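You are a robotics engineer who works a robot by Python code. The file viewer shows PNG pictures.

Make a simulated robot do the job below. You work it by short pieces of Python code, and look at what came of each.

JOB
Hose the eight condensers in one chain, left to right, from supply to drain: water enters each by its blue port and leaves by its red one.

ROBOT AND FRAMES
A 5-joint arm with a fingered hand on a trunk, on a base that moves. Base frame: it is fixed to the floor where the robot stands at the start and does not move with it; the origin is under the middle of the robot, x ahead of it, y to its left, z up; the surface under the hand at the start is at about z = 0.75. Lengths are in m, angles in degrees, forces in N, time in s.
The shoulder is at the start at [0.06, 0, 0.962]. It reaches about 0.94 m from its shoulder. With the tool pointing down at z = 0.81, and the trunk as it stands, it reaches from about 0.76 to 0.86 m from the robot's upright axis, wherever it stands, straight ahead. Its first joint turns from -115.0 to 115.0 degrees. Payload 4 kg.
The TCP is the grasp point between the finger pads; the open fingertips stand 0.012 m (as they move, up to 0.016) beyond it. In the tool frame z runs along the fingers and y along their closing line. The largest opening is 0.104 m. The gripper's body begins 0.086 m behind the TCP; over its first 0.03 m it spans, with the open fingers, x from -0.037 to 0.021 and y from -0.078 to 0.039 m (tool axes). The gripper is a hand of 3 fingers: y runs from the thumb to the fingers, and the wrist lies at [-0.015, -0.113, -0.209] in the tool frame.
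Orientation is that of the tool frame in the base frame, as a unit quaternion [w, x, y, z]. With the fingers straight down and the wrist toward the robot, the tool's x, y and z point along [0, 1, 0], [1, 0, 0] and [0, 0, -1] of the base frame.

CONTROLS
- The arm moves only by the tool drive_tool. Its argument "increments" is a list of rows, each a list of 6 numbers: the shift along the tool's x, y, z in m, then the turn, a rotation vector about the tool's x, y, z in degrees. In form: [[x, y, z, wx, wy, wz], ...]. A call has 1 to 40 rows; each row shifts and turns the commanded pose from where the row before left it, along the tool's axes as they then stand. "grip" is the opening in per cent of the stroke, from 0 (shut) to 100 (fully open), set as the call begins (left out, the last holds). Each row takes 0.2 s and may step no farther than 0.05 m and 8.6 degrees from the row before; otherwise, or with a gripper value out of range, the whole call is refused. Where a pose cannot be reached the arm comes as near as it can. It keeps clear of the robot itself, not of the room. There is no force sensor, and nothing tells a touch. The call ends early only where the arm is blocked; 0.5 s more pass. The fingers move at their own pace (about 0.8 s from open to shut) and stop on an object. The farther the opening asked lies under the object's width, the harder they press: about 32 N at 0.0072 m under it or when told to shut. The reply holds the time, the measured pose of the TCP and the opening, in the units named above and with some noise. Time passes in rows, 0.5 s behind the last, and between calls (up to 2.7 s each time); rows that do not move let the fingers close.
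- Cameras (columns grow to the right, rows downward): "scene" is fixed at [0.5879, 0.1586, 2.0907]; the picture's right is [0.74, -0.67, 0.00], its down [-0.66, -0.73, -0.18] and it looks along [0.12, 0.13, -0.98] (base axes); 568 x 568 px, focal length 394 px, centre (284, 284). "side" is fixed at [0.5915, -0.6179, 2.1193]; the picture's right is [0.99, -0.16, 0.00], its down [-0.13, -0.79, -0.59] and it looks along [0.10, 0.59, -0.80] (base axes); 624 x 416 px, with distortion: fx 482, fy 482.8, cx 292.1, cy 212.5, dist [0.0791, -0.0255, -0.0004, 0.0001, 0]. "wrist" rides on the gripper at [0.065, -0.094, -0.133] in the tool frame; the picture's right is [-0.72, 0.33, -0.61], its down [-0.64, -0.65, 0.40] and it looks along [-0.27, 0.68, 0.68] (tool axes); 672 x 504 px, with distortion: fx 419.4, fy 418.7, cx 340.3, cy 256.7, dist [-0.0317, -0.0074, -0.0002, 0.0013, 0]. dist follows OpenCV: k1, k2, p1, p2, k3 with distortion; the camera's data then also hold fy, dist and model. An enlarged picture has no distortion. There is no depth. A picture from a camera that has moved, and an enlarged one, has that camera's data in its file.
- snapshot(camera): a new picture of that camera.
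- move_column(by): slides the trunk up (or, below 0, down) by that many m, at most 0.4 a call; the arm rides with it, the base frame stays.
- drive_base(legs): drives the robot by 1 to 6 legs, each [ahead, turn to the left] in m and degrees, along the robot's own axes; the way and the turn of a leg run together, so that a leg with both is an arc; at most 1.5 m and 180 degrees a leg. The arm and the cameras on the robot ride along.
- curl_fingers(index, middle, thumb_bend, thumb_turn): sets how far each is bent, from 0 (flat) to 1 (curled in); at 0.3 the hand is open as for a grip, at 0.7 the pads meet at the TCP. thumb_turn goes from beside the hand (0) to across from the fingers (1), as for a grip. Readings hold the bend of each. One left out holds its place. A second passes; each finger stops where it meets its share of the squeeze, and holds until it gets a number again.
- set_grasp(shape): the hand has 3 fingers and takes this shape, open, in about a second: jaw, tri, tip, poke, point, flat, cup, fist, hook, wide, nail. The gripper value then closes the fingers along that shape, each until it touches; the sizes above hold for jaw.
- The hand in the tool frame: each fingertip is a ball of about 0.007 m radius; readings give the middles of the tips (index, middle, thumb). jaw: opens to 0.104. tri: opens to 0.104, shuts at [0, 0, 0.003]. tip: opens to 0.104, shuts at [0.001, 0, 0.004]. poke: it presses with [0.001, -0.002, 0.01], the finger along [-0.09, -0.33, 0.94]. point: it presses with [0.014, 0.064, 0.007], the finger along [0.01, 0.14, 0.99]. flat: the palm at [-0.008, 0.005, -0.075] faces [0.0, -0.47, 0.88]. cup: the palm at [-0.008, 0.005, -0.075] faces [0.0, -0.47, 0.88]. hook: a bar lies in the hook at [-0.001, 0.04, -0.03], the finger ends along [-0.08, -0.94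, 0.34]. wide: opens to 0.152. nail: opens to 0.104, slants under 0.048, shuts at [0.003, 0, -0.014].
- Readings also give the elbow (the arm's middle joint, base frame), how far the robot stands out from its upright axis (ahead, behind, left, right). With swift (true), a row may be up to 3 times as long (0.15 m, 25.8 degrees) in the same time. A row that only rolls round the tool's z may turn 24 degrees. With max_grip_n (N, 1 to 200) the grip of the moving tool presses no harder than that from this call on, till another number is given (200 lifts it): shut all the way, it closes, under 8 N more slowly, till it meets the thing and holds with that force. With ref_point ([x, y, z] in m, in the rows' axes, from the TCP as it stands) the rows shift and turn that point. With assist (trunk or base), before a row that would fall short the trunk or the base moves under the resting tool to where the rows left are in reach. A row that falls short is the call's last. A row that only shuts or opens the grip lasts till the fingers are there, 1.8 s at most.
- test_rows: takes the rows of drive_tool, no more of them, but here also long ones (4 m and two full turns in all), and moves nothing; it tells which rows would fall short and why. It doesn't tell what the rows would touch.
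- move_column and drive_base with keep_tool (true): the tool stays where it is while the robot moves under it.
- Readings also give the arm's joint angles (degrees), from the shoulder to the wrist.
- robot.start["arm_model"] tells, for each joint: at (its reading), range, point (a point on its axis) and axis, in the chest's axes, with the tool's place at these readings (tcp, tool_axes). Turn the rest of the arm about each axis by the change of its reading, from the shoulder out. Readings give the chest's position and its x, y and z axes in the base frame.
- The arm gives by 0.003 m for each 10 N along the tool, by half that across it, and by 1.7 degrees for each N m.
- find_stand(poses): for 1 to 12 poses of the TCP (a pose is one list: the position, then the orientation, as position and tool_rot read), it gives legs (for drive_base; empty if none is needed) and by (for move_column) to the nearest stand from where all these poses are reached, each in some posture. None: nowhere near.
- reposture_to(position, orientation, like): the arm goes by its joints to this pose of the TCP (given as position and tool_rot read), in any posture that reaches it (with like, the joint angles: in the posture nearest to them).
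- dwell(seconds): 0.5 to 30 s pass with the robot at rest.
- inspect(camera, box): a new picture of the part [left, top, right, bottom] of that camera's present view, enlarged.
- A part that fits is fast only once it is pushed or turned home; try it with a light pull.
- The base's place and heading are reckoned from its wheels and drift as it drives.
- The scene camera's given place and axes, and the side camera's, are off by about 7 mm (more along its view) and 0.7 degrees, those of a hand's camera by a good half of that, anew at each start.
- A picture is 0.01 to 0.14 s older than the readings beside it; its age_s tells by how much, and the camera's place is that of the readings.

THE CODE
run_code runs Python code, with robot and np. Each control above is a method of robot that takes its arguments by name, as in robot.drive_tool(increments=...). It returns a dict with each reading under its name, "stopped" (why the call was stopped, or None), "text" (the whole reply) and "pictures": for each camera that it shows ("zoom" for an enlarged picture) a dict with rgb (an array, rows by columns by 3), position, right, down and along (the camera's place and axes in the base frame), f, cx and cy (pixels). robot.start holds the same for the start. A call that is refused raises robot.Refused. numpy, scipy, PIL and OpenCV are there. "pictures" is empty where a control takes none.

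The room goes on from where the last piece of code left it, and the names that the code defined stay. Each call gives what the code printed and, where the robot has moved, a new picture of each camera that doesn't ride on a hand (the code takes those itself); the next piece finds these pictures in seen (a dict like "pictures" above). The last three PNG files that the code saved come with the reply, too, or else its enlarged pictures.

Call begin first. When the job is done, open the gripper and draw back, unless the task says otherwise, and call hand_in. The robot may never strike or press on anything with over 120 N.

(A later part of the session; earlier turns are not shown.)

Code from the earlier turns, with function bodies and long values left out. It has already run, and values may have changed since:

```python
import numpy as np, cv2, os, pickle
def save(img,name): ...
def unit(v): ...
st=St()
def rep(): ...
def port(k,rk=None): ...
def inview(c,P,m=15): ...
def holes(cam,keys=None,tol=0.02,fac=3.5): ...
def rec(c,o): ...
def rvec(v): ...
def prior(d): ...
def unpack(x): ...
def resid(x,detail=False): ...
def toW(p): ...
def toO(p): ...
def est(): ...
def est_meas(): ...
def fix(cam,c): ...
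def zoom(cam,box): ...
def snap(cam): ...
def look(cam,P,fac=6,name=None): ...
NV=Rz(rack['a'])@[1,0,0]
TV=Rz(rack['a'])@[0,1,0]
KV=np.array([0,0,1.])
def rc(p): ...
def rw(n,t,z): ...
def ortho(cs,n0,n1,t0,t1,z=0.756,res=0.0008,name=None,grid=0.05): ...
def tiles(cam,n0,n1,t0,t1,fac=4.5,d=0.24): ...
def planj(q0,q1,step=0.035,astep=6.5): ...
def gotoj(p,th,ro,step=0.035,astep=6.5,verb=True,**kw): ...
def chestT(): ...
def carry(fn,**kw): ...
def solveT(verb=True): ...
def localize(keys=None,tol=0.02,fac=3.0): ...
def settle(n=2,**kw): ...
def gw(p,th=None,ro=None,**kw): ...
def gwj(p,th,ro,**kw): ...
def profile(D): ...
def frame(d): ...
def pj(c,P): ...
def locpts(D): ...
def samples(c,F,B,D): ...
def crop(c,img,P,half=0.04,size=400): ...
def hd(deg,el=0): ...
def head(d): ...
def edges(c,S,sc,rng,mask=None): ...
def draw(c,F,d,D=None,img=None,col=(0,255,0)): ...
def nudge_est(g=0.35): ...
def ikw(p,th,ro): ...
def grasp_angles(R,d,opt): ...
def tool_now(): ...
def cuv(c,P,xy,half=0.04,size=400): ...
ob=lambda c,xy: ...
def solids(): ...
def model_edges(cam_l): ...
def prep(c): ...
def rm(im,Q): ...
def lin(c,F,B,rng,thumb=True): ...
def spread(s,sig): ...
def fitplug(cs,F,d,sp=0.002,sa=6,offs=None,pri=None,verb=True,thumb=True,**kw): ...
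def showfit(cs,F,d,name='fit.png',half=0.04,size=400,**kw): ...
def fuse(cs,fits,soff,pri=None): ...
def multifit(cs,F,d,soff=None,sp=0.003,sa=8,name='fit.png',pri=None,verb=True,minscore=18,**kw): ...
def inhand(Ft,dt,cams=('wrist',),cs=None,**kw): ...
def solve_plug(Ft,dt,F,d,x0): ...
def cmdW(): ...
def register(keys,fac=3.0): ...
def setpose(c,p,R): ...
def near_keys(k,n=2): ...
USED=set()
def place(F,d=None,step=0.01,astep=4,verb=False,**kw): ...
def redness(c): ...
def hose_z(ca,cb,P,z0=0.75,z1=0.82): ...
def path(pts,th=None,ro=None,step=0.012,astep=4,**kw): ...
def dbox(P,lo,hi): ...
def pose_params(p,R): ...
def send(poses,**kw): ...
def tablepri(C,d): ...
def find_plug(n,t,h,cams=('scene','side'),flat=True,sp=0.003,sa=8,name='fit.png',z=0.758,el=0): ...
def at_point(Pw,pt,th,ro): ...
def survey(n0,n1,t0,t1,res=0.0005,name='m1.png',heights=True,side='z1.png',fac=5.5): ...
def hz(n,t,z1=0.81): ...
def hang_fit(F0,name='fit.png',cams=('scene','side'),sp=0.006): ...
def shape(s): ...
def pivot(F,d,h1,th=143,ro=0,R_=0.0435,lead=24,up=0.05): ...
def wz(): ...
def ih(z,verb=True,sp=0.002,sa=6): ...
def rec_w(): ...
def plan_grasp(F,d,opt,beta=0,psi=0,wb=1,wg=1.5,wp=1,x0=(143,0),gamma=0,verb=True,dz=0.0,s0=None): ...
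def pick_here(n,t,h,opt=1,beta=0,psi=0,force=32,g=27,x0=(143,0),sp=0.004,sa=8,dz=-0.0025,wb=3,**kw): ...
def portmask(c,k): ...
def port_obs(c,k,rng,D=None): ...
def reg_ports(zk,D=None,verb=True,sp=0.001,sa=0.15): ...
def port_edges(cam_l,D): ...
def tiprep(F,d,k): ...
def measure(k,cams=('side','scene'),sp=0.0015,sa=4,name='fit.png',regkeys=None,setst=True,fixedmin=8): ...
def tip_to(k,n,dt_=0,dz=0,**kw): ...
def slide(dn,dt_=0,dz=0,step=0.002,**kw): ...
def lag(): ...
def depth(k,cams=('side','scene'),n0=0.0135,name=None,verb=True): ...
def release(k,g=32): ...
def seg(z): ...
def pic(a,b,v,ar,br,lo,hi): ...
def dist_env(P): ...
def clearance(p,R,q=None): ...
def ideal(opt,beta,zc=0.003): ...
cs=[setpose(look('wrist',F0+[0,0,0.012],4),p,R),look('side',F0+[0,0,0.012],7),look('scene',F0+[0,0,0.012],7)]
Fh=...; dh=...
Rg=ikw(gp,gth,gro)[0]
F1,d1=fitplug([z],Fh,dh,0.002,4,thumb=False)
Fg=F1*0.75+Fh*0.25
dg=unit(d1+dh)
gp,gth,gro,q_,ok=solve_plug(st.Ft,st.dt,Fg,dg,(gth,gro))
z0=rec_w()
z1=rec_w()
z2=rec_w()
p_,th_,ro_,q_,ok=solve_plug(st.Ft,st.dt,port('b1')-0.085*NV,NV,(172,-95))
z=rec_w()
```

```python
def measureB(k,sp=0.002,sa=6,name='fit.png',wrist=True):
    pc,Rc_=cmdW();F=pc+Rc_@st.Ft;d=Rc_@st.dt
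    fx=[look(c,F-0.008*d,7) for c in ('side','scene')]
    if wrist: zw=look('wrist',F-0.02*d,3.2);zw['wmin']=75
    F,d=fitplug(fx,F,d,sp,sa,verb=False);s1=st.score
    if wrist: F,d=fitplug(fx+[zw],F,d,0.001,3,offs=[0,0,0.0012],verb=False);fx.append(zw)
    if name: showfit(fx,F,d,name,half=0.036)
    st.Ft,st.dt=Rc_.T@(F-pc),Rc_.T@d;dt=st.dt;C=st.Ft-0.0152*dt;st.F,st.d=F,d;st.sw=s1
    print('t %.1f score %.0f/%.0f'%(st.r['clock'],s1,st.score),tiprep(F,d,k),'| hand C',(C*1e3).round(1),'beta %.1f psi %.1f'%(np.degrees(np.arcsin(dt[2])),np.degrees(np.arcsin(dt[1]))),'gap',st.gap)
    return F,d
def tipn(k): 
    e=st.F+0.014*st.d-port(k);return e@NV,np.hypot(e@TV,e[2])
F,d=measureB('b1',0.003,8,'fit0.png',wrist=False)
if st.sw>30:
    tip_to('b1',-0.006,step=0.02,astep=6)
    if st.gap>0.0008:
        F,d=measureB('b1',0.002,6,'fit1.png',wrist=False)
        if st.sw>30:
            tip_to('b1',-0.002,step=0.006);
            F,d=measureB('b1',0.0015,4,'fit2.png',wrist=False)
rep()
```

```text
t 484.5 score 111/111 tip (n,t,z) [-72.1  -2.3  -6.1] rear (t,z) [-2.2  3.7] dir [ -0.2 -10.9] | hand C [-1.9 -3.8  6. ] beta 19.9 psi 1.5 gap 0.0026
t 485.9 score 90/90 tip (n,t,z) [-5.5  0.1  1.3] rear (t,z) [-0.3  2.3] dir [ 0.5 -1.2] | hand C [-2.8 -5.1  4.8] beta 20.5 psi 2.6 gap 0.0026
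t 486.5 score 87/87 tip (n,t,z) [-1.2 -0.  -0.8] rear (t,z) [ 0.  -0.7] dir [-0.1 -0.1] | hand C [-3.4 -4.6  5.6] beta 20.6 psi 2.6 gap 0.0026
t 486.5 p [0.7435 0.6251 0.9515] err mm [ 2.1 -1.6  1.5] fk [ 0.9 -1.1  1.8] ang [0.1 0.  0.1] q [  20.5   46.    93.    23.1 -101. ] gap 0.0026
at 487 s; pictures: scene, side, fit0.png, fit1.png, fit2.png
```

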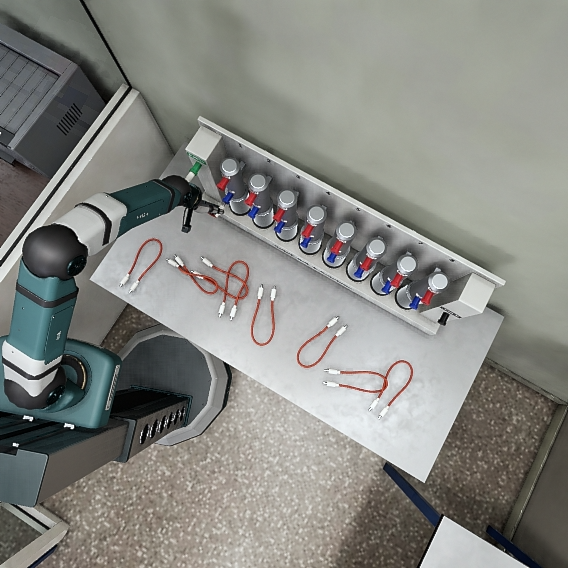

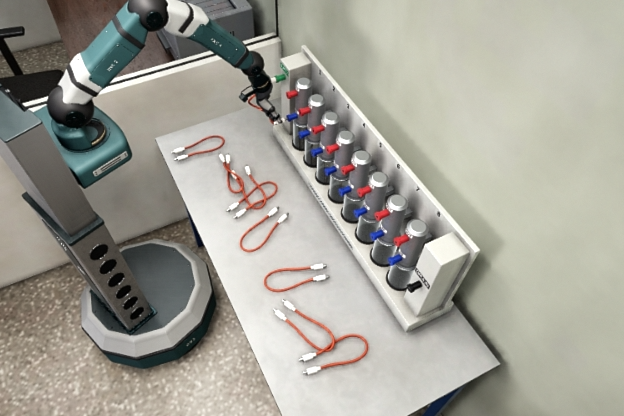

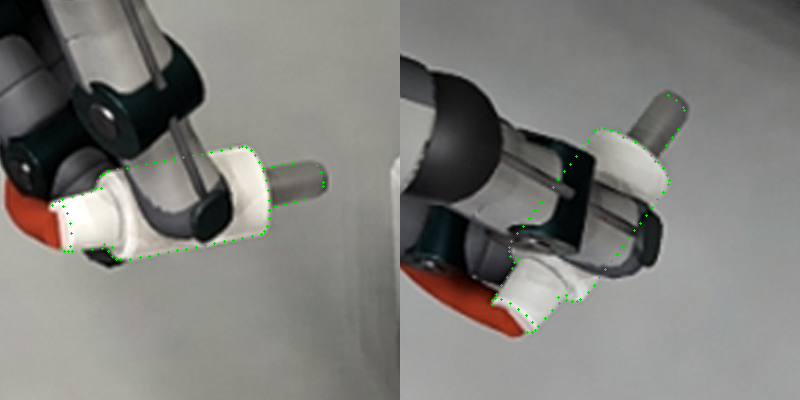

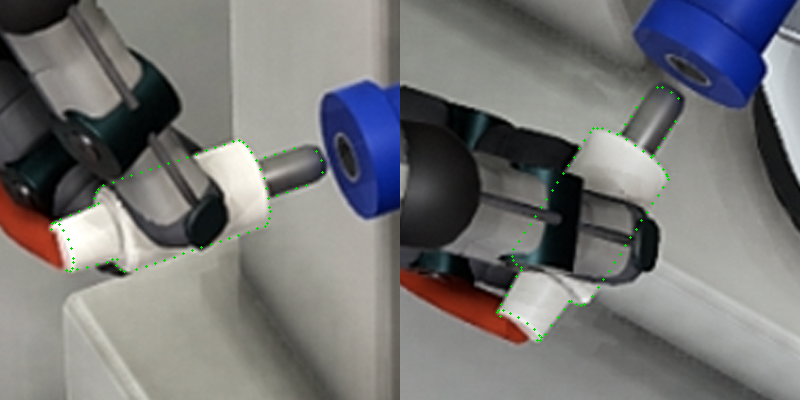

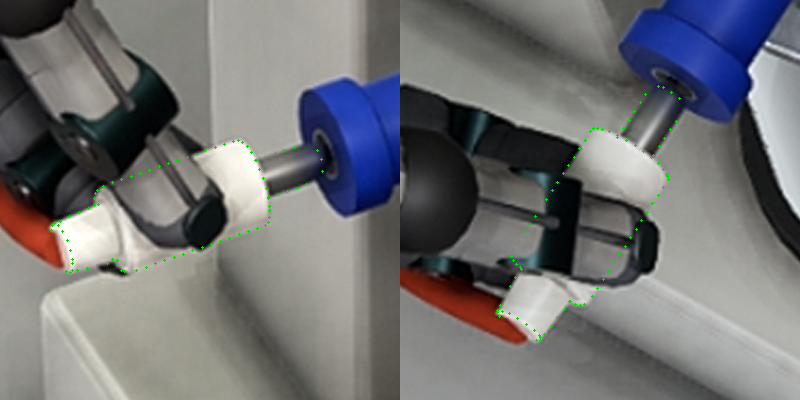

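```python
def push_home(k,meas,maxlag=0.0085):
    n0,lat=tipn(k);e=st.F+0.014*st.d-port(k)
    slide(0.0,-(e@TV)*0.8,-e[2]*0.8) if lat>0.0005 else None
    slide(0.005-n0,step=0.003);meas(k);n,lat=tipn(k);print('   lag',*lag())
    if n<0.0025 or lat>0.002: print('not entering');return False
    for i in range(8):
        dn=0.006 if n<0.007 else 0.003 if n<0.0128 else 0.0015
        slide(dn,step=0.003);n=depth(k,n0=min(n+dn*0.6,0.0138));l=lag()[0][0]*1e-3
        if n>0.0134 and l<-0.003: return True
        if l<-maxlag: print('stiff');return False
    return False
ok=push_home('b1',lambda k:measureB(k,0.0015,4,'fit0.png',wrist=False));print(ok,st.gap)
depth('b1',name='fit1.png')
```

```text
t 488.0 score 83/83 tip (n,t,z) [ 2.6  0.4 -0.6] rear (t,z) [ 1.  -0.5] dir [-0.8 -0. ] | hand C [-1.1 -3.8  4.7] beta 21.0 psi 2.0 gap 0.0026
   lag [-1.8 -0.2  1.8] [-0.1  0.   0. ]
  depth b1 score 71 tip (n,t,z) [ 8.1  0.2 -0.5] rear (t,z) [ 0.9 -0.3] dir [-0.7 -0.2] lag [-2.1 -0.5  1.1] [-0.1  0.   0. ]
  depth b1 score 69 tip (n,t,z) [ 8.7  0.3 -0.6] rear (t,z) [ 1.1 -0.5] dir [-0.9 -0.1] lag [-2.9 -0.6  1.8] [-0.1  0.   0. ]
  depth b1 score 65 tip (n,t,z) [ 9.5  0.3 -0.5] rear (t,z) [ 1.5 -0.3] dir [-1.3 -0.3] lag [-4.8  0.1  1.5] [0.  0.3 0. ]
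  depth b1 score 76 tip (n,t,z) [13.3  0.2 -0.6] rear (t,z) [ 1.3 -0.8] dir [-1.2  0.3] lag [-4.7 -0.1  1. ] [-0.1  0.3 -0.1]
  depth b1 score 80 tip (n,t,z) [13.9  0.2 -0.3] rear (t,z) [ 1.  -0.7] dir [-1.   0.5] lag [-4.4 -0.7  1.2] [ 0.   0.2 -0.1]
True 0.0026
  depth b1 score 80 tip (n,t,z) [14.   0.1 -0.3] rear (t,z) [ 1.2 -1.1] dir [-1.3  0.9] lag [-4.4 -0.7  1.2] [ 0.   0.2 -0.1]
at 495 s; pictures: scene, side, fit0.png, fit1.png
```

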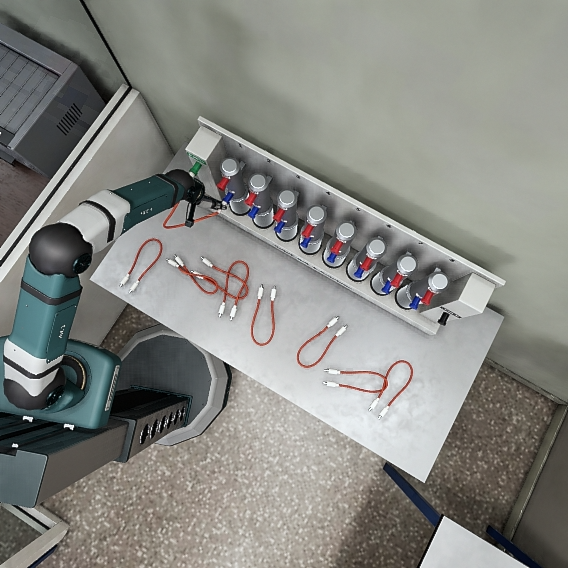

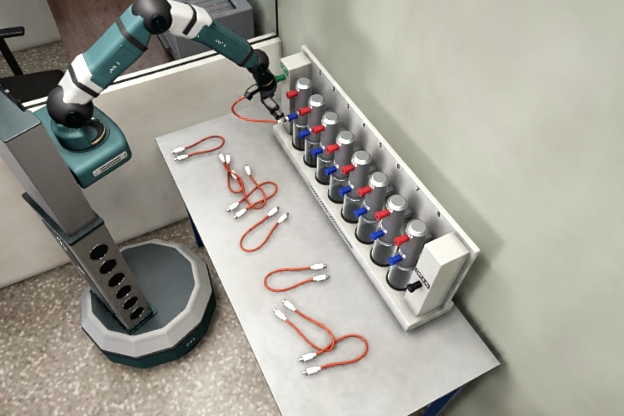

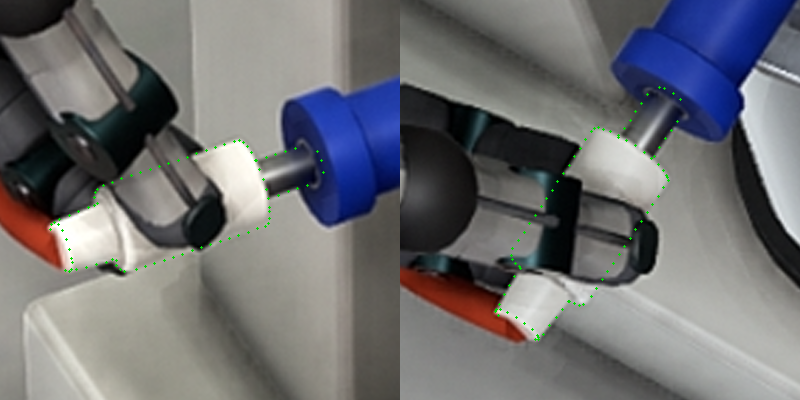

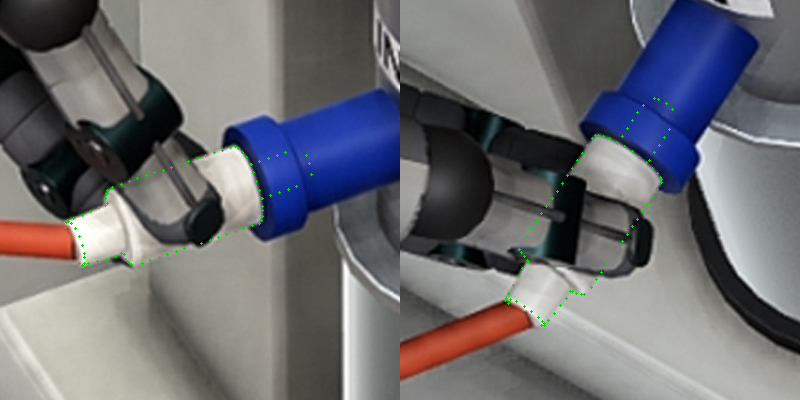

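```python
def pull_test(k):
    l=lag()[0][0]*1e-3;slide(l-0.0045,step=0.003);n=depth(k);slide(0.003,step=0.003);return n
n=pull_test('b1');print(n)
look('side',rw(-0.08,-0.04,0.98),4,'z1.png');look('scene',rw(-0.08,-0.04,0.98),5,'z2.png');w=snap('wrist');save(w['rgb'],'w.png')
```

```text
depth b1 score 83 tip (n,t,z) [13.9  0.1 -0.3] rear (t,z) [ 0.6 -0.8] dir [-0.6  0.5] lag [ 1.7 -1.5  0.7] [-0.  -0.3  0.1]
0.013882344002861126
at 497 s; pictures: scene, side, z1.png, z2.png, w.png
```

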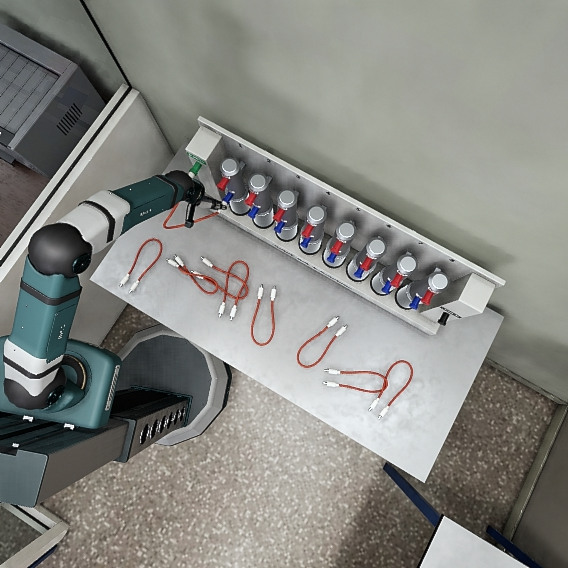

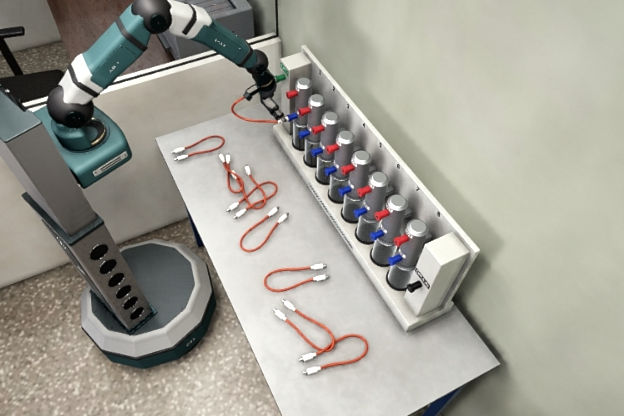

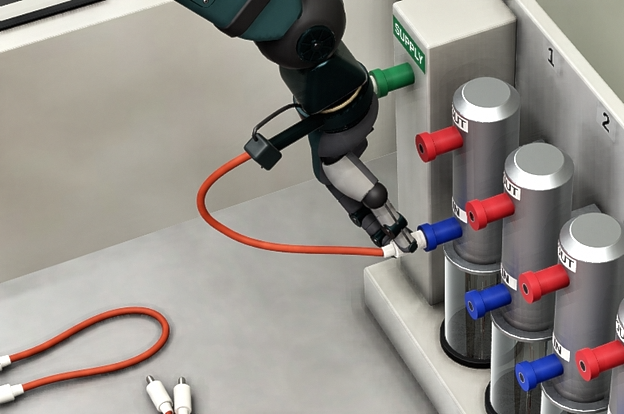

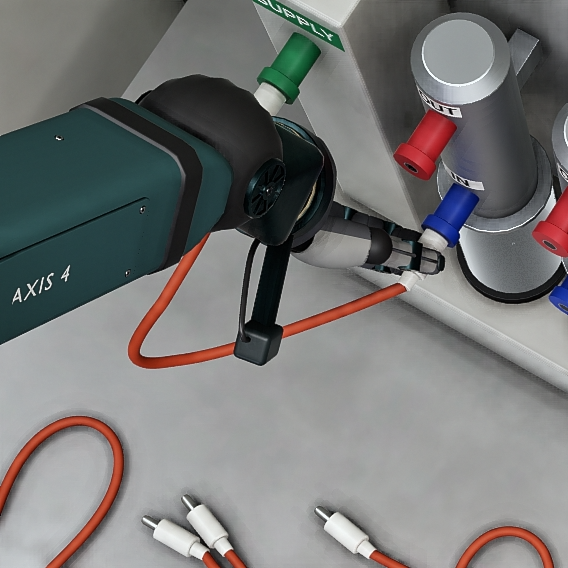

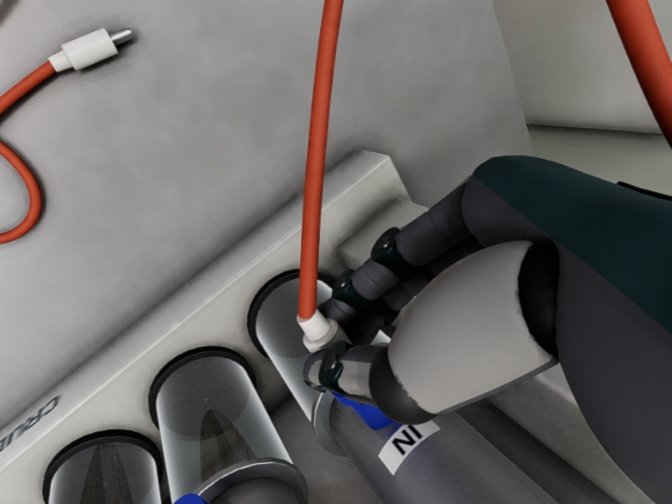

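```python
def release(k,g=30):
    settle(3,grip=g);USED.add(k);p,R=cmdW();sg=np.sign(R[:,1]@TV)   # +1: hand leans left
    path([p-0.004*NV,p-0.012*NV+0.028*KV+0.002*sg*TV],step=0.008)
    path([p-0.042*NV+0.04*KV-0.035*sg*TV*(sg>0),p-0.08*NV+0.13*KV-0.05*sg*TV*(sg>0)],step=0.02);print(st.worst)
release('b1')
gwj(rw(-0.3,-0.42,1.15),150,0)
depth('b1',name='fit.png');depth('sup')
look('side',rw(-0.1,-0.06,0.92),3,'z1.png');
survey(-0.42,0.0,-0.42,0.2,res=0.0007,side=None)
```

```text
Traceback (most recent call last):
  File "code71", line 6, in <module>
    release('b1')
    ~~~~~~~^^^^^^
  File "code71", line 4, in release
    path([p-0.004*NV,p-0.012*NV+0.028*KV+0.002*sg*TV],step=0.008)
    ~~~~^^^^^^^^^^^^^^^^^^^^^^^^^^^^^^^^^^^^^^^^^^^^^^^^^^^^^^^^^
  File "code34", line 14, in path
    ok=send(out,**kw)
  File "code35", line 42, in send
    if worst[0]<st.margin and worst[0]<c0-0.0005: raise ValueError(f'too close {worst}')
                                                  ^^^^^^^^^^^^^^^^^^^^^^^^^^^^^^^^^^^^^^
ValueError: too close (-0.0003, 'hand[-26, 16, -98]', 'sup')
at 498 s; pictures: scene, side
```

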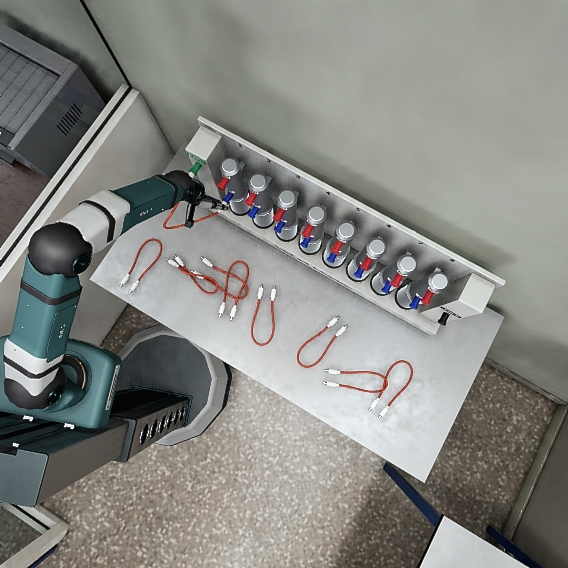

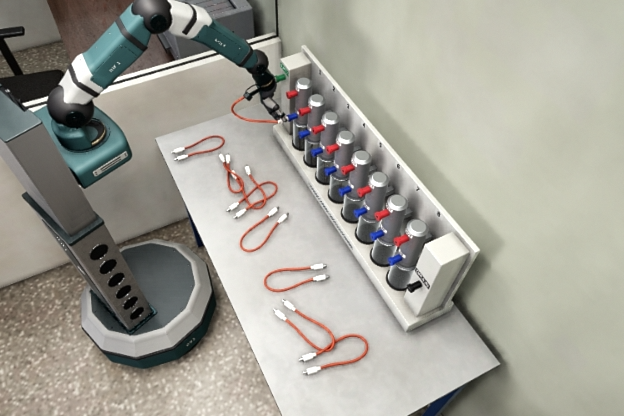

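```python
def leave():
    p,R=cmdW();sg=np.sign(R[:,1]@TV)
    if sg>0: pts=[p-0.014*NV+0.004*KV,p-0.03*NV+0.016*KV,p-0.04*NV+0.032*KV-0.006*TV,p-0.05*NV+0.045*KV-0.04*TV,p-0.085*NV+0.13*KV-0.06*TV]
    else: pts=[p-0.006*NV,p-0.016*NV+0.02*KV-0.004*TV,p-0.035*NV+0.04*KV-0.012*TV,p-0.085*NV+0.13*KV-0.03*TV]
    path(pts,step=0.012);print(st.worst)
def release(k,g=30):
    settle(3,grip=g);USED.add(k);leave()
leave()
gwj(rw(-0.3,-0.42,1.15),150,0)
depth('b1',name='fit.png');depth('sup')
look('side',rw(-0.1,-0.06,0.92),3,'z1.png');
survey(-0.42,0.0,-0.42,0.2,res=0.0007,side=None)
```

```text
(0.0081, 'hand[-22, 2, -114]', 'sup')
t 508.1 p [0.5862 0.2304 1.1508] err mm [-0.3  1.   0.9] fk [-0.7  1.4  0.6] ang [-0.2  0.   0.2] q [ 70.5   9.8 114.5  25.5   0.3] gap 0.0321
  depth b1 score 107 tip (n,t,z) [13.9  0.4 -0.8] rear (t,z) [-0.1 -0.1] dir [ 0.6 -0.7] lag [-0.1  1.3  0.8] [-0.2  0.   0.2]
  depth sup score 144 tip (n,t,z) [13.7 -0.1 -0.1] rear (t,z) [0.5 0.1] dir [-0.8 -0.2] lag [-0.1  1.3  0.8] [-0.2  0.   0.2]
at 508 s; pictures: scene, side, fit.png, z1.png, m1.png
```

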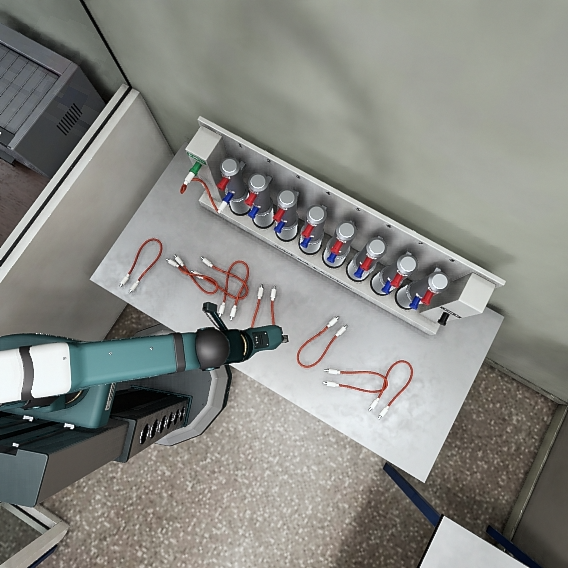

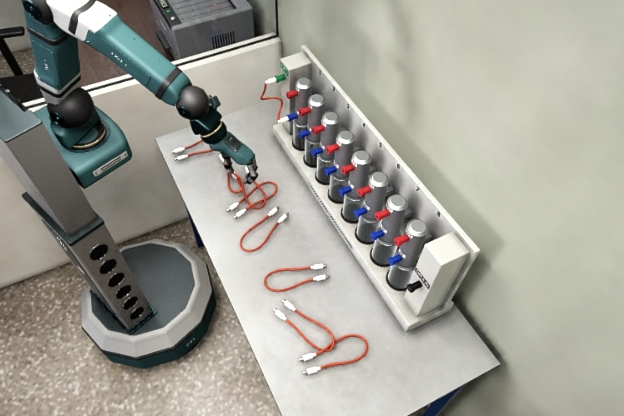

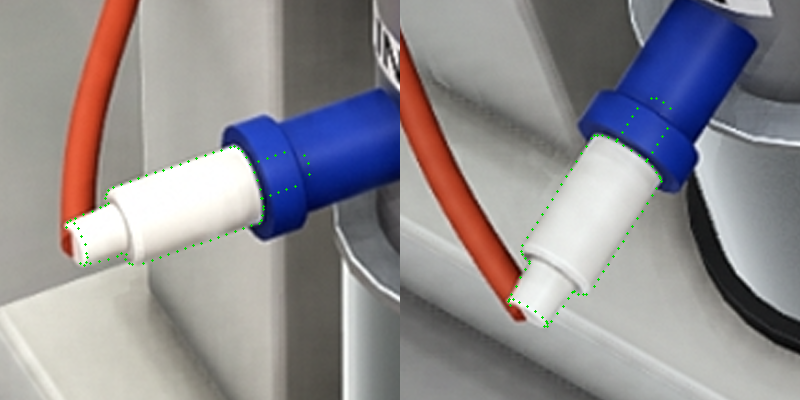

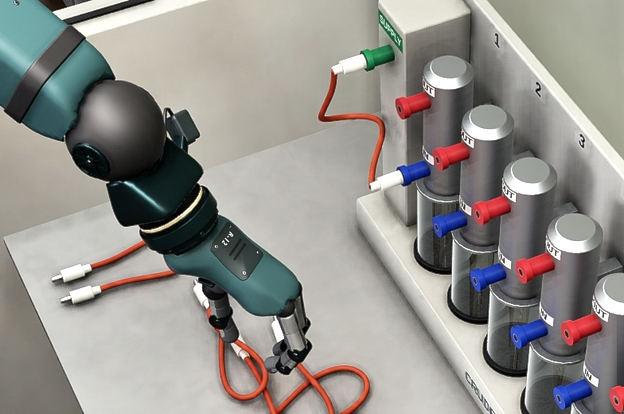

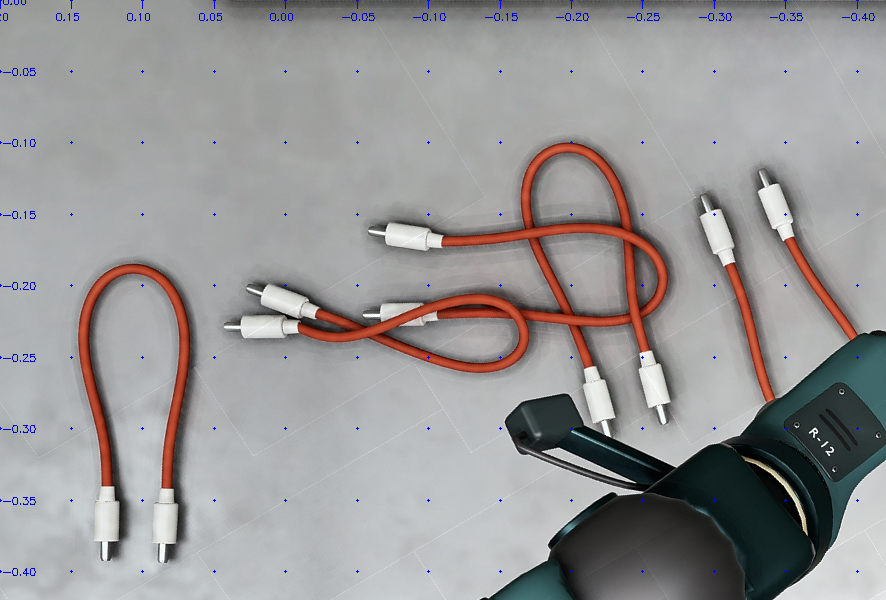

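```python
def pivot(F,d,h1,th=143,ro=0,R_=0.0435,lead=24,up=0.05,R0_=None,shift=(0,0)):
    shape('poke');tip=np.array([0.002,-0.001,0.003])
    J=F-0.0375*d;J[2]=0.7595;h0=head(d)[0];dh=(h1-h0+180)%360-180;sg=np.sign(dh)
    hs=np.linspace(h0-sg*lead,h0+dh-sg*14,max(3,int(abs(dh)/8)+2));Rs=np.full(len(hs),R_)
    if R0_: Rs[0]=R0_;Rs[1]=(R0_+R_)/2
    sh=np.linspace(0,1,len(hs))[:,None]*(shift[0]*NV+shift[1]*TV)
    P=[at_point(J+r*hd(h)+s_,tip,th,ro) for h,r,s_ in zip(hs,Rs,sh)]
    gwj(P[0]+[0,0,up],th,ro,verb=False);settle();nudge_est(0.25)
    gw(P[0],step=0.008,verb=False);l=lag()[0]
    if l[2]>3.0: gw(P[0]+[0,0,up],step=0.012);raise ValueError(f'landed on something {l}')
    path(P[1:],step=0.005);rep()
    gw(at_point(J+R_*hd(hs[-1]-sg*4)+sh[-1]+[0,0,up],tip,th,ro),step=0.012,verb=False)
gwj(rw(-0.2,-0.1,0.95),150,0,verb=False)
gw(rw(-0.215,-0.02,0.85),143,0,verb=False);settle();nudge_est(0.25)
Fu,du=find_plug(-0.2055,0.013,68,('wrist',),name='fit.png')
Fl,dl=find_plug(-0.229,0.03,90,('wrist',),name='fit2.png')
pivot(Fu,du,-5,lead=15,R0_=0.050)
gw(rw(-0.215,-0.02,0.85),143,0,verb=False);shape('jaw');settle(2,grip=27)
w=snap('wrist');ortho([w],-0.3,-0.12,-0.12,0.1,res=0.0004,name='m1.png',grid=0.02);
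```

```text
wrist score 99 off 0.3 mm depth -2.4 mm, in-view angle -0.0
plug [-0.2062  0.0119  0.7583] (np.float64(69.4), np.float64(0.0))
  wrist score 106 off 0.0 mm depth -0.3 mm, in-view angle -0.0
plug [-0.2285  0.027   0.7581] (np.float64(90.2), np.float64(0.1))
t 523.6 p [0.5884 0.6486 0.7646] err mm [ 0.7 -1.3  2.2] fk [ 1.8 -0.4  1.3] ang [-0.1  0.2  0.3] q [ 18.7  63.8 118.9 -39.8   0.1] gap 0.0
at 529 s; pictures: scene, side, fit.png, fit2.png, m1.png
```

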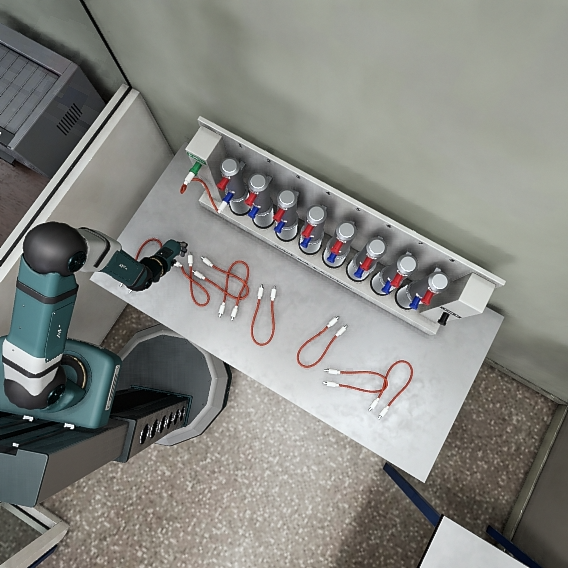

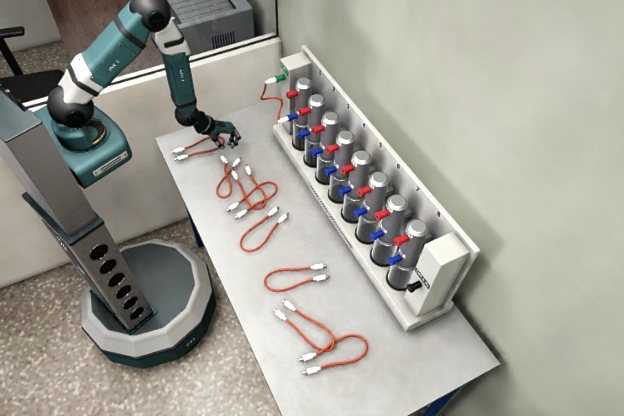

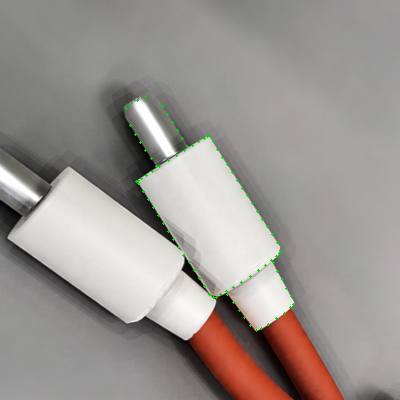

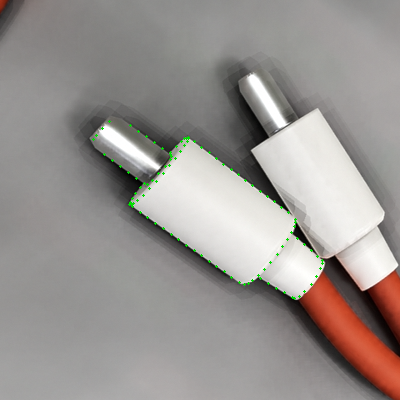

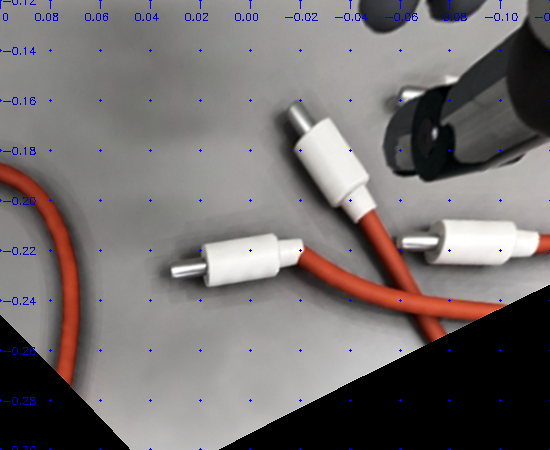

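```python
gw(rw(-0.235,0.0,0.825),143,0,verb=False);settle();nudge_est(0.25)
z=pick_here(-0.226,0.018,98,beta=2.5,wb=3)
gw(rw(-0.2,-0.0,0.90),step=0.02,verb=False)
gw(rw(-0.17,-0.02,1.03),150,10,step=0.02)
z=rec_w();z['wmin']=75;st.Ft,st.dt=ih(z);showfit([z],*z['fit'])
look('side',rw(-0.18,-0.06,0.88),3.2,'z1.png');look('scene',rw(-0.18,-0.06,0.88),4,'z2.png');
```

```text
wrist score 103 off 0.0 mm depth -0.1 mm, in-view angle 0.0
plug [-0.2274  0.0175  0.758 ] (np.float64(99.1), np.float64(-0.0))
grasp th 143.3 ro 2.4 beta 1.5 gamma 0.3 psi -6.2 tau -2.5 ok True [ 15.  65. 126. -47.] tip heights [0.0059 0.0055 0.0067]
t 532.6 p [0.5331 0.6574 0.7623] err mm [-0.8  0.3  2.5] fk [ 1.  -0.6  2.4] ang [-0.4 -0.1 -0.1] q [ 15.5  64.3 126.3 -47.7   2.1] gap 0.0265
t 533.7 p [0.5324 0.656  0.7631] err mm [-1.5 -1.1  3.3] fk [-0.1 -0.4  2.7] ang [-0.3 -0.  -0.2] q [ 15.4  64.1 126.4 -47.3   2.1] gap 0.0067
  t 535.4 score 65 C [-1.7 -2.   3.9] beta 2.5 psi -6.1 tips [[8.7, 4.7], [10.9, 3.8], [-13.7, 2.5]]
t 539.1 p [0.5936 0.6502 1.0312] err mm [0.3 0.3 1.3] fk [0.5 0.5 1. ] ang [-0.3  0.1  0.1] q [ 19.5  17.9 128.2   3.6  10.2] gap 0.0057
  t 539.1 score 52 C [-2.1 -1.1  5.1] beta 2.1 psi -5.0 tips [[8.7, 4.7], [11.3, 4.5], [-13.7, 2.5]]
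at 541 s; pictures: scene, side, fit.png, z1.png, z2.png
```

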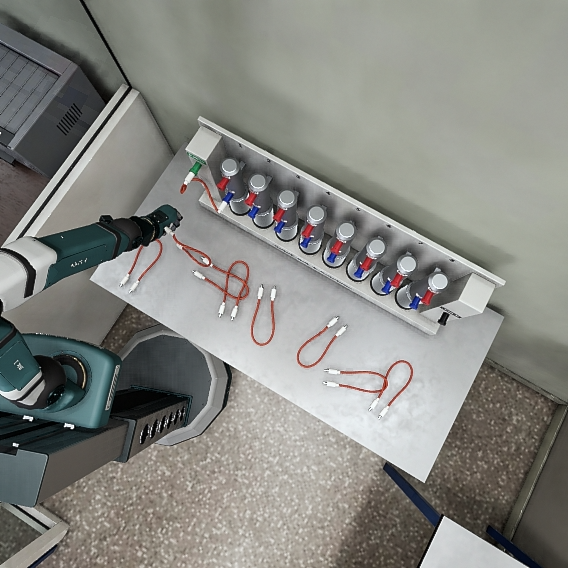

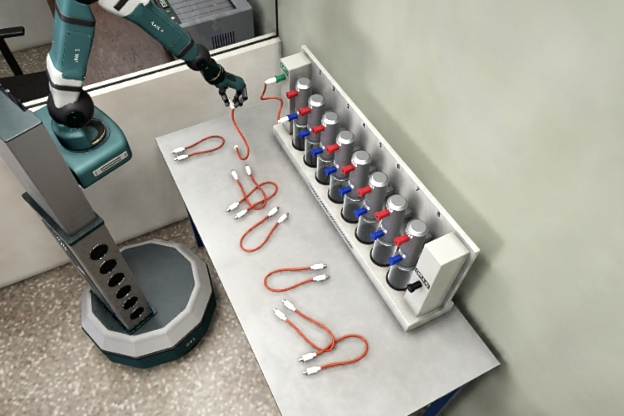

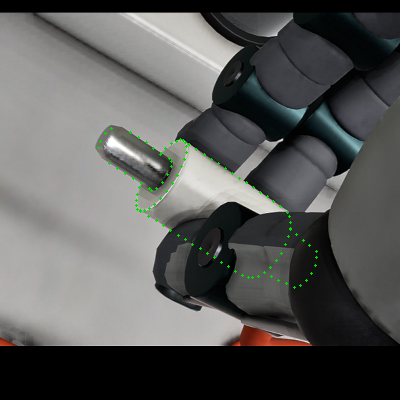

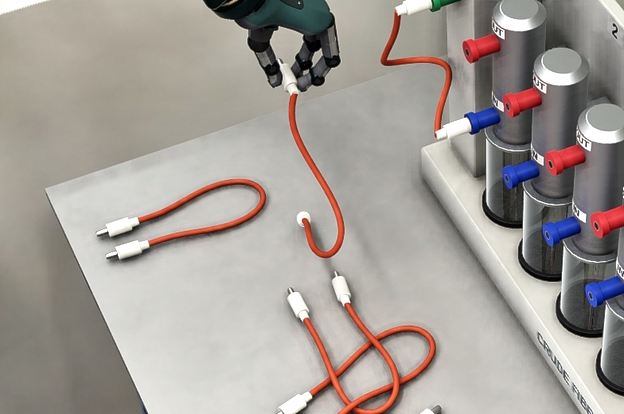

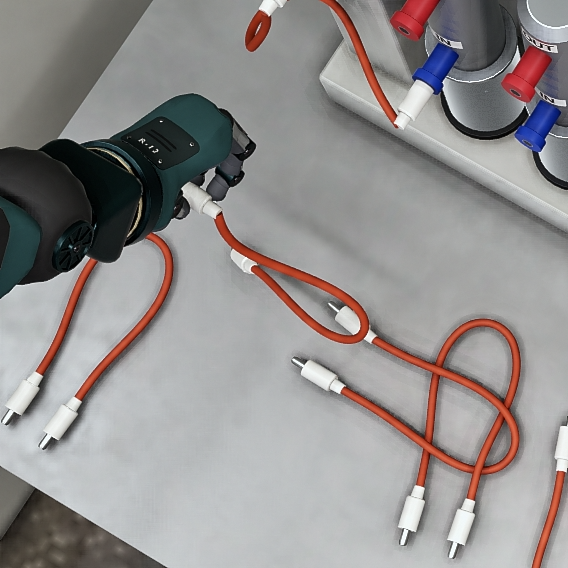

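```python
p_,th_,ro_,q_,ok=solve_plug(st.Ft,st.dt,port('b2')-0.075*NV,NV,(180,80));print(th_,ro_,ok)
pe,te,re,qe,ok=solve_plug(st.Ft,st.dt,port('b2'),NV,(180,80));print(clearance(pe,ikw(pe,te,re)[0],qe))
path([(p_+0.07*KV+0.05*TV-0.01*NV,th_,ro_),(p_,th_,ro_)],step=0.015,astep=4);settle(1);rep()
z=rec_w();z['wmin']=75;st.Ft,st.dt=ih(z);showfit([z],*z['fit'])
look('side',rw(-0.12,-0.16,0.86),3.6,'z1.png');look('scene',rw(-0.12,-0.16,0.85),4.5,'z2.png');
```

```text
181.3806808786979 76.63849870426431 True
(0.0039, 'thumbbase', 'r2')
t 546.6 p [0.7203 0.5129 0.9552] err mm [-0.5 -0.4  1.3] fk [-1.8 -0.2  2.5] ang [0.1 0.3 0. ] q [38.8 47.8 86.7 46.8 76.7] gap 0.0051
  t 546.6 score 42 C [-2.4 -1.4  5. ] beta 2.7 psi -2.4 tips [[9.7, 4.8], [9.8, 2.9], [-14.3, 2.4]]
at 547 s; pictures: scene, side, fit.png, z1.png, z2.png
```

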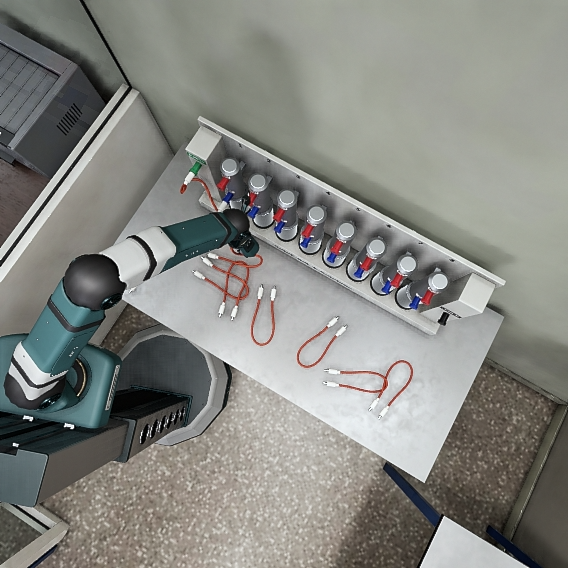

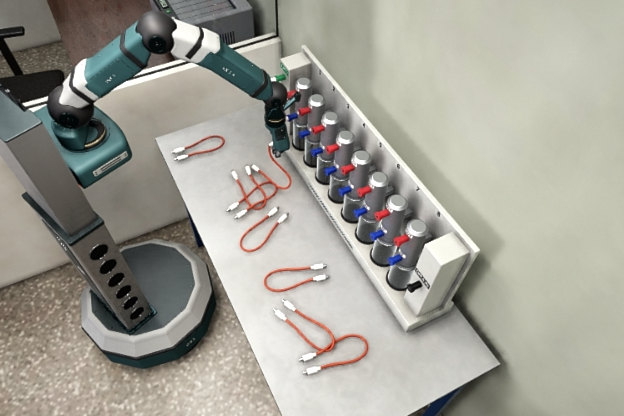

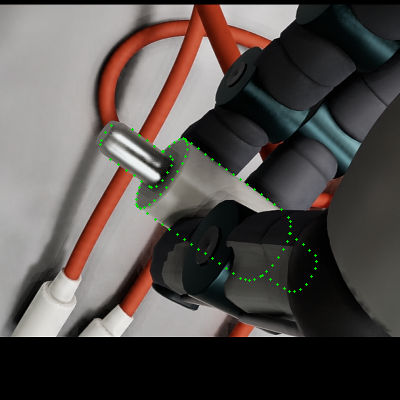

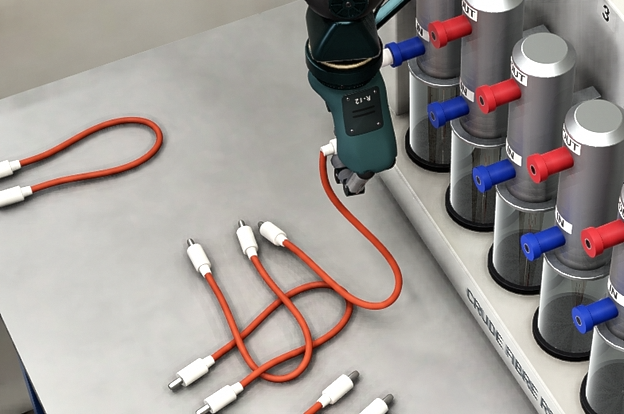

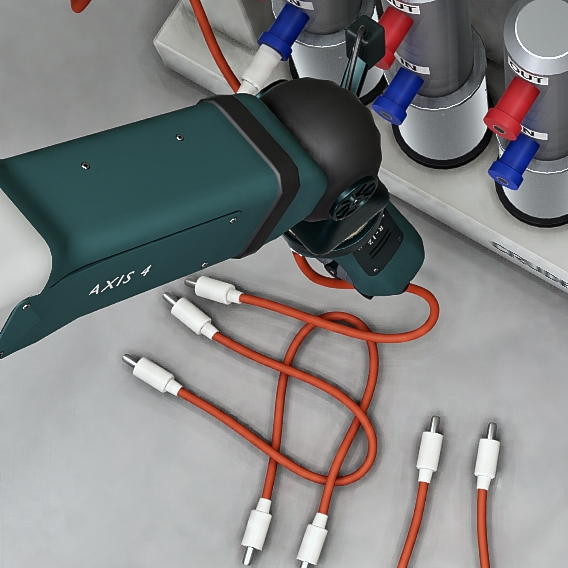

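```python
def measure_rear(k,name='fit.png',sp=0.0015,sa=1.0):
    pc,Rc_=cmdW();F=pc+Rc_@st.Ft;d0=Rc_@st.dt
    fx=[look(c,F-0.015*d0,7) for c in ('side','scene')]
    F,d=fitplug(fx,F,d0,sp,sa,verb=False,pri=lambda C,d:((d-d0)**2).sum(1)/np.radians(0.35)**2*0.5)
    if name: showfit(fx,F,d,name,half=0.036)
    st.sw=st.score
    if st.sw>20: st.Ft,st.dt=Rc_.T@(F-pc),Rc_.T@d
    st.F,st.d=F,d
    print('t %.1f rear score %.0f'%(st.r['clock'],st.score),tiprep(F,d,k),'gap',st.gap);return F,d
st.Ftm=st.Ft.copy()
tip_to('b2',-0.036);settle(1)
measure('b2',regkeys=['r2'],name='fit0.png');save(st.zp['rgb'],'z1.png')
tip_to('b2',-0.004,step=0.008);settle(1);print(st.worst)
measure_rear('b2','fit1.png')
```

```text
reg inliers 56/70 shift [-0.5  0.8 -0.2] [-0.06 -0.04 -0.06] rms 0.34
  wrist 39 tip (n,t,z) [-37.4   1.1   1.2] rear (t,z) [ 0.6 -0.2] dir [0.5 1.6]
fit score [20.1, 1.5, 37.2] offs [[0.1, 0.1], [0.0, -0.0], [0.0, 0.4]]
t 548.2 tip (n,t,z) [-37.3   1.3   2.5] rear (t,z) [1.  1.3] dir [0.4 1.3] | hand C [-2.3 -2.4  4.2] beta 1.9 psi -3.5 gap 0.0051
(0.0174, 'thumbbase', 'r2')
t 550.1 rear score 23 tip (n,t,z) [-4.7 -0.1  0.3] rear (t,z) [-0.4  0.1] dir [0.2 0.3] gap 0.0051
at 550 s; pictures: scene, side, fit0.png, z1.png, fit1.png
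```

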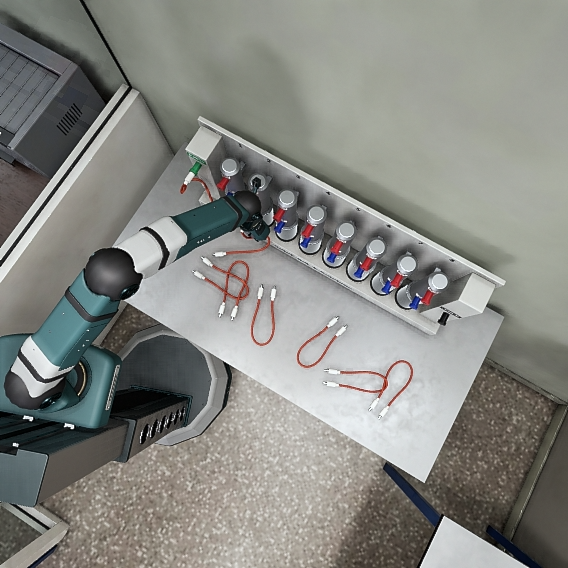

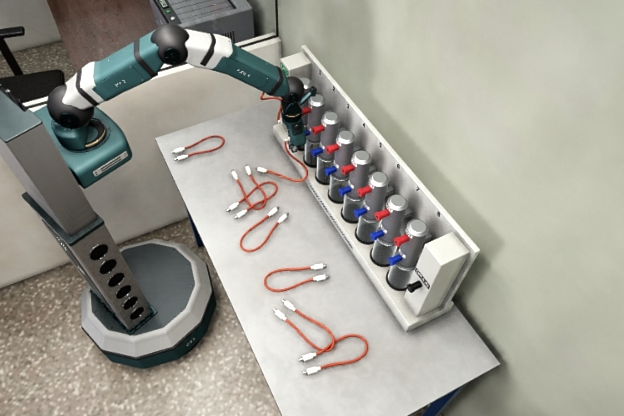

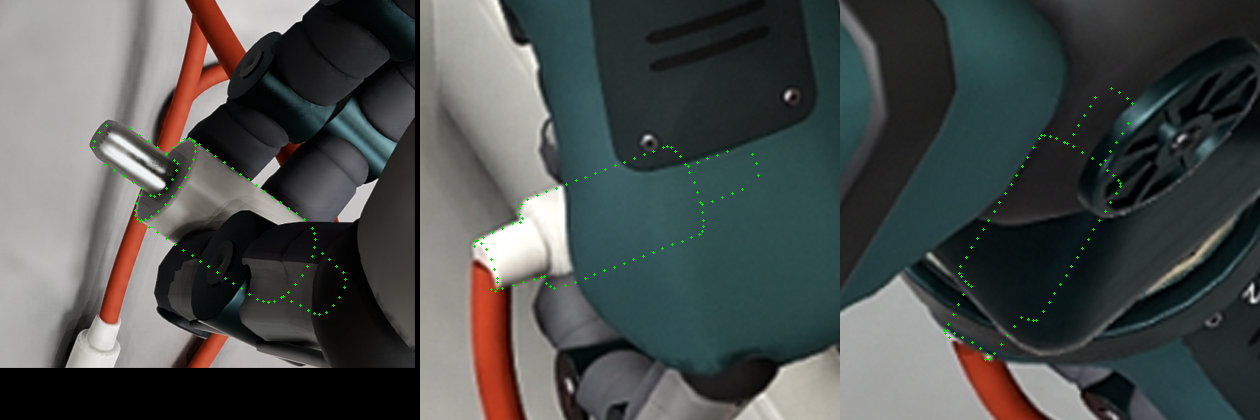

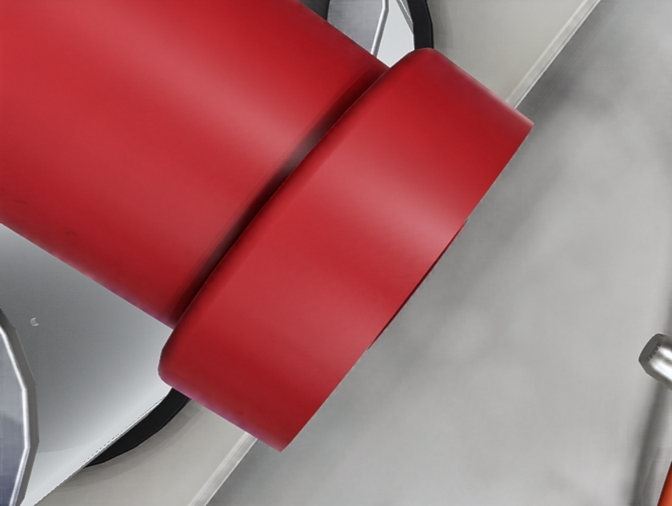

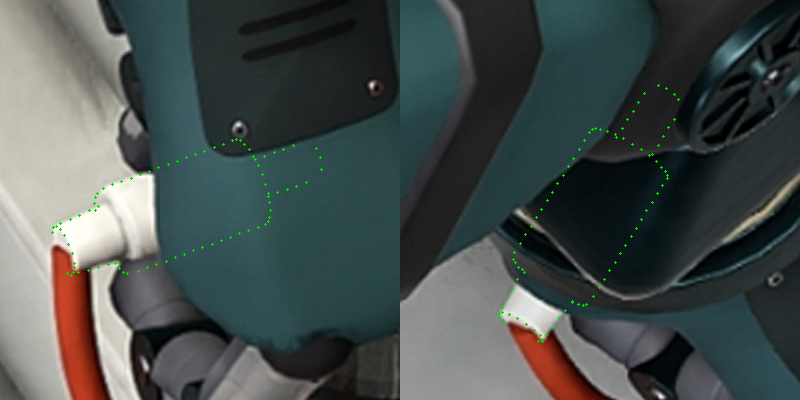

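```python
def push_home(k,meas,maxlag=0.0085):
    n0,lat=tipn(k);e=st.F+0.014*st.d-port(k)
    slide(-0.001-n0 if n0<-0.002 else 0,-(e@TV)*0.9,-e[2]*0.9);n0=max(n0,-0.001)
    slide(0.0055-n0,step=0.003);meas(k);n,lat=tipn(k);print('   lag',*lag())
    if n<0.0022 or lat>0.002: print('not entering');return False
    for i in range(8):
        dn=0.006 if n<0.007 else 0.003 if n<0.0128 else 0.0015
        slide(dn,step=0.003);n=depth(k,n0=min(n+dn*0.6,0.0138));l=lag()[0][0]*1e-3
        if n>0.0134 and l<-0.003: return True
        if l<-maxlag: print('stiff');return False
    return False
ok=push_home('b2',lambda k:measure_rear(k,'fit0.png',sa=2));print(ok,st.gap)
depth('b2',name='fit1.png')
if ok: print('after pull',pull_test('b2'))
```

```text
t 551.8 rear score 19 tip (n,t,z) [ 6.1 -0.9  0.3] rear (t,z) [-1.3  0.1] dir [0.5 0.2] gap 0.0051
   lag [-2.8 -0.   0.9] [-0.1  0.2 -0.2]
  depth b2 score 18 tip (n,t,z) [10.7  0.6 -0.7] rear (t,z) [-1.7  0.1] dir [ 2.6 -0.8] lag [-3.3 -0.9  1.1] [-0.1  0.2  0.2]
  depth b2 score 7 tip (n,t,z) [18.8  0.1 -0. ] rear (t,z) [-0.5 -0.3] dir [0.7 0.3] lag [-5.2 -1.1 -0.6] [0.1 0.1 0.3]
True 0.0051
  depth b2 score 7 tip (n,t,z) [18.7 -0.  -0. ] rear (t,z) [-1.1 -0.2] dir [1.2 0.2] lag [-5.2 -1.1 -0.6] [0.1 0.1 0.3]
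  depth b2 score 12 tip (n,t,z) [14.6 -0.3 -0. ] rear (t,z) [0.1 0.2] dir [-0.4 -0.3] lag [1.9 0.9 1.2] [-0.1  0.4 -0.2]
after pull 0.01460903886333185
at 555 s; pictures: scene, side, fit0.png, fit1.png
```

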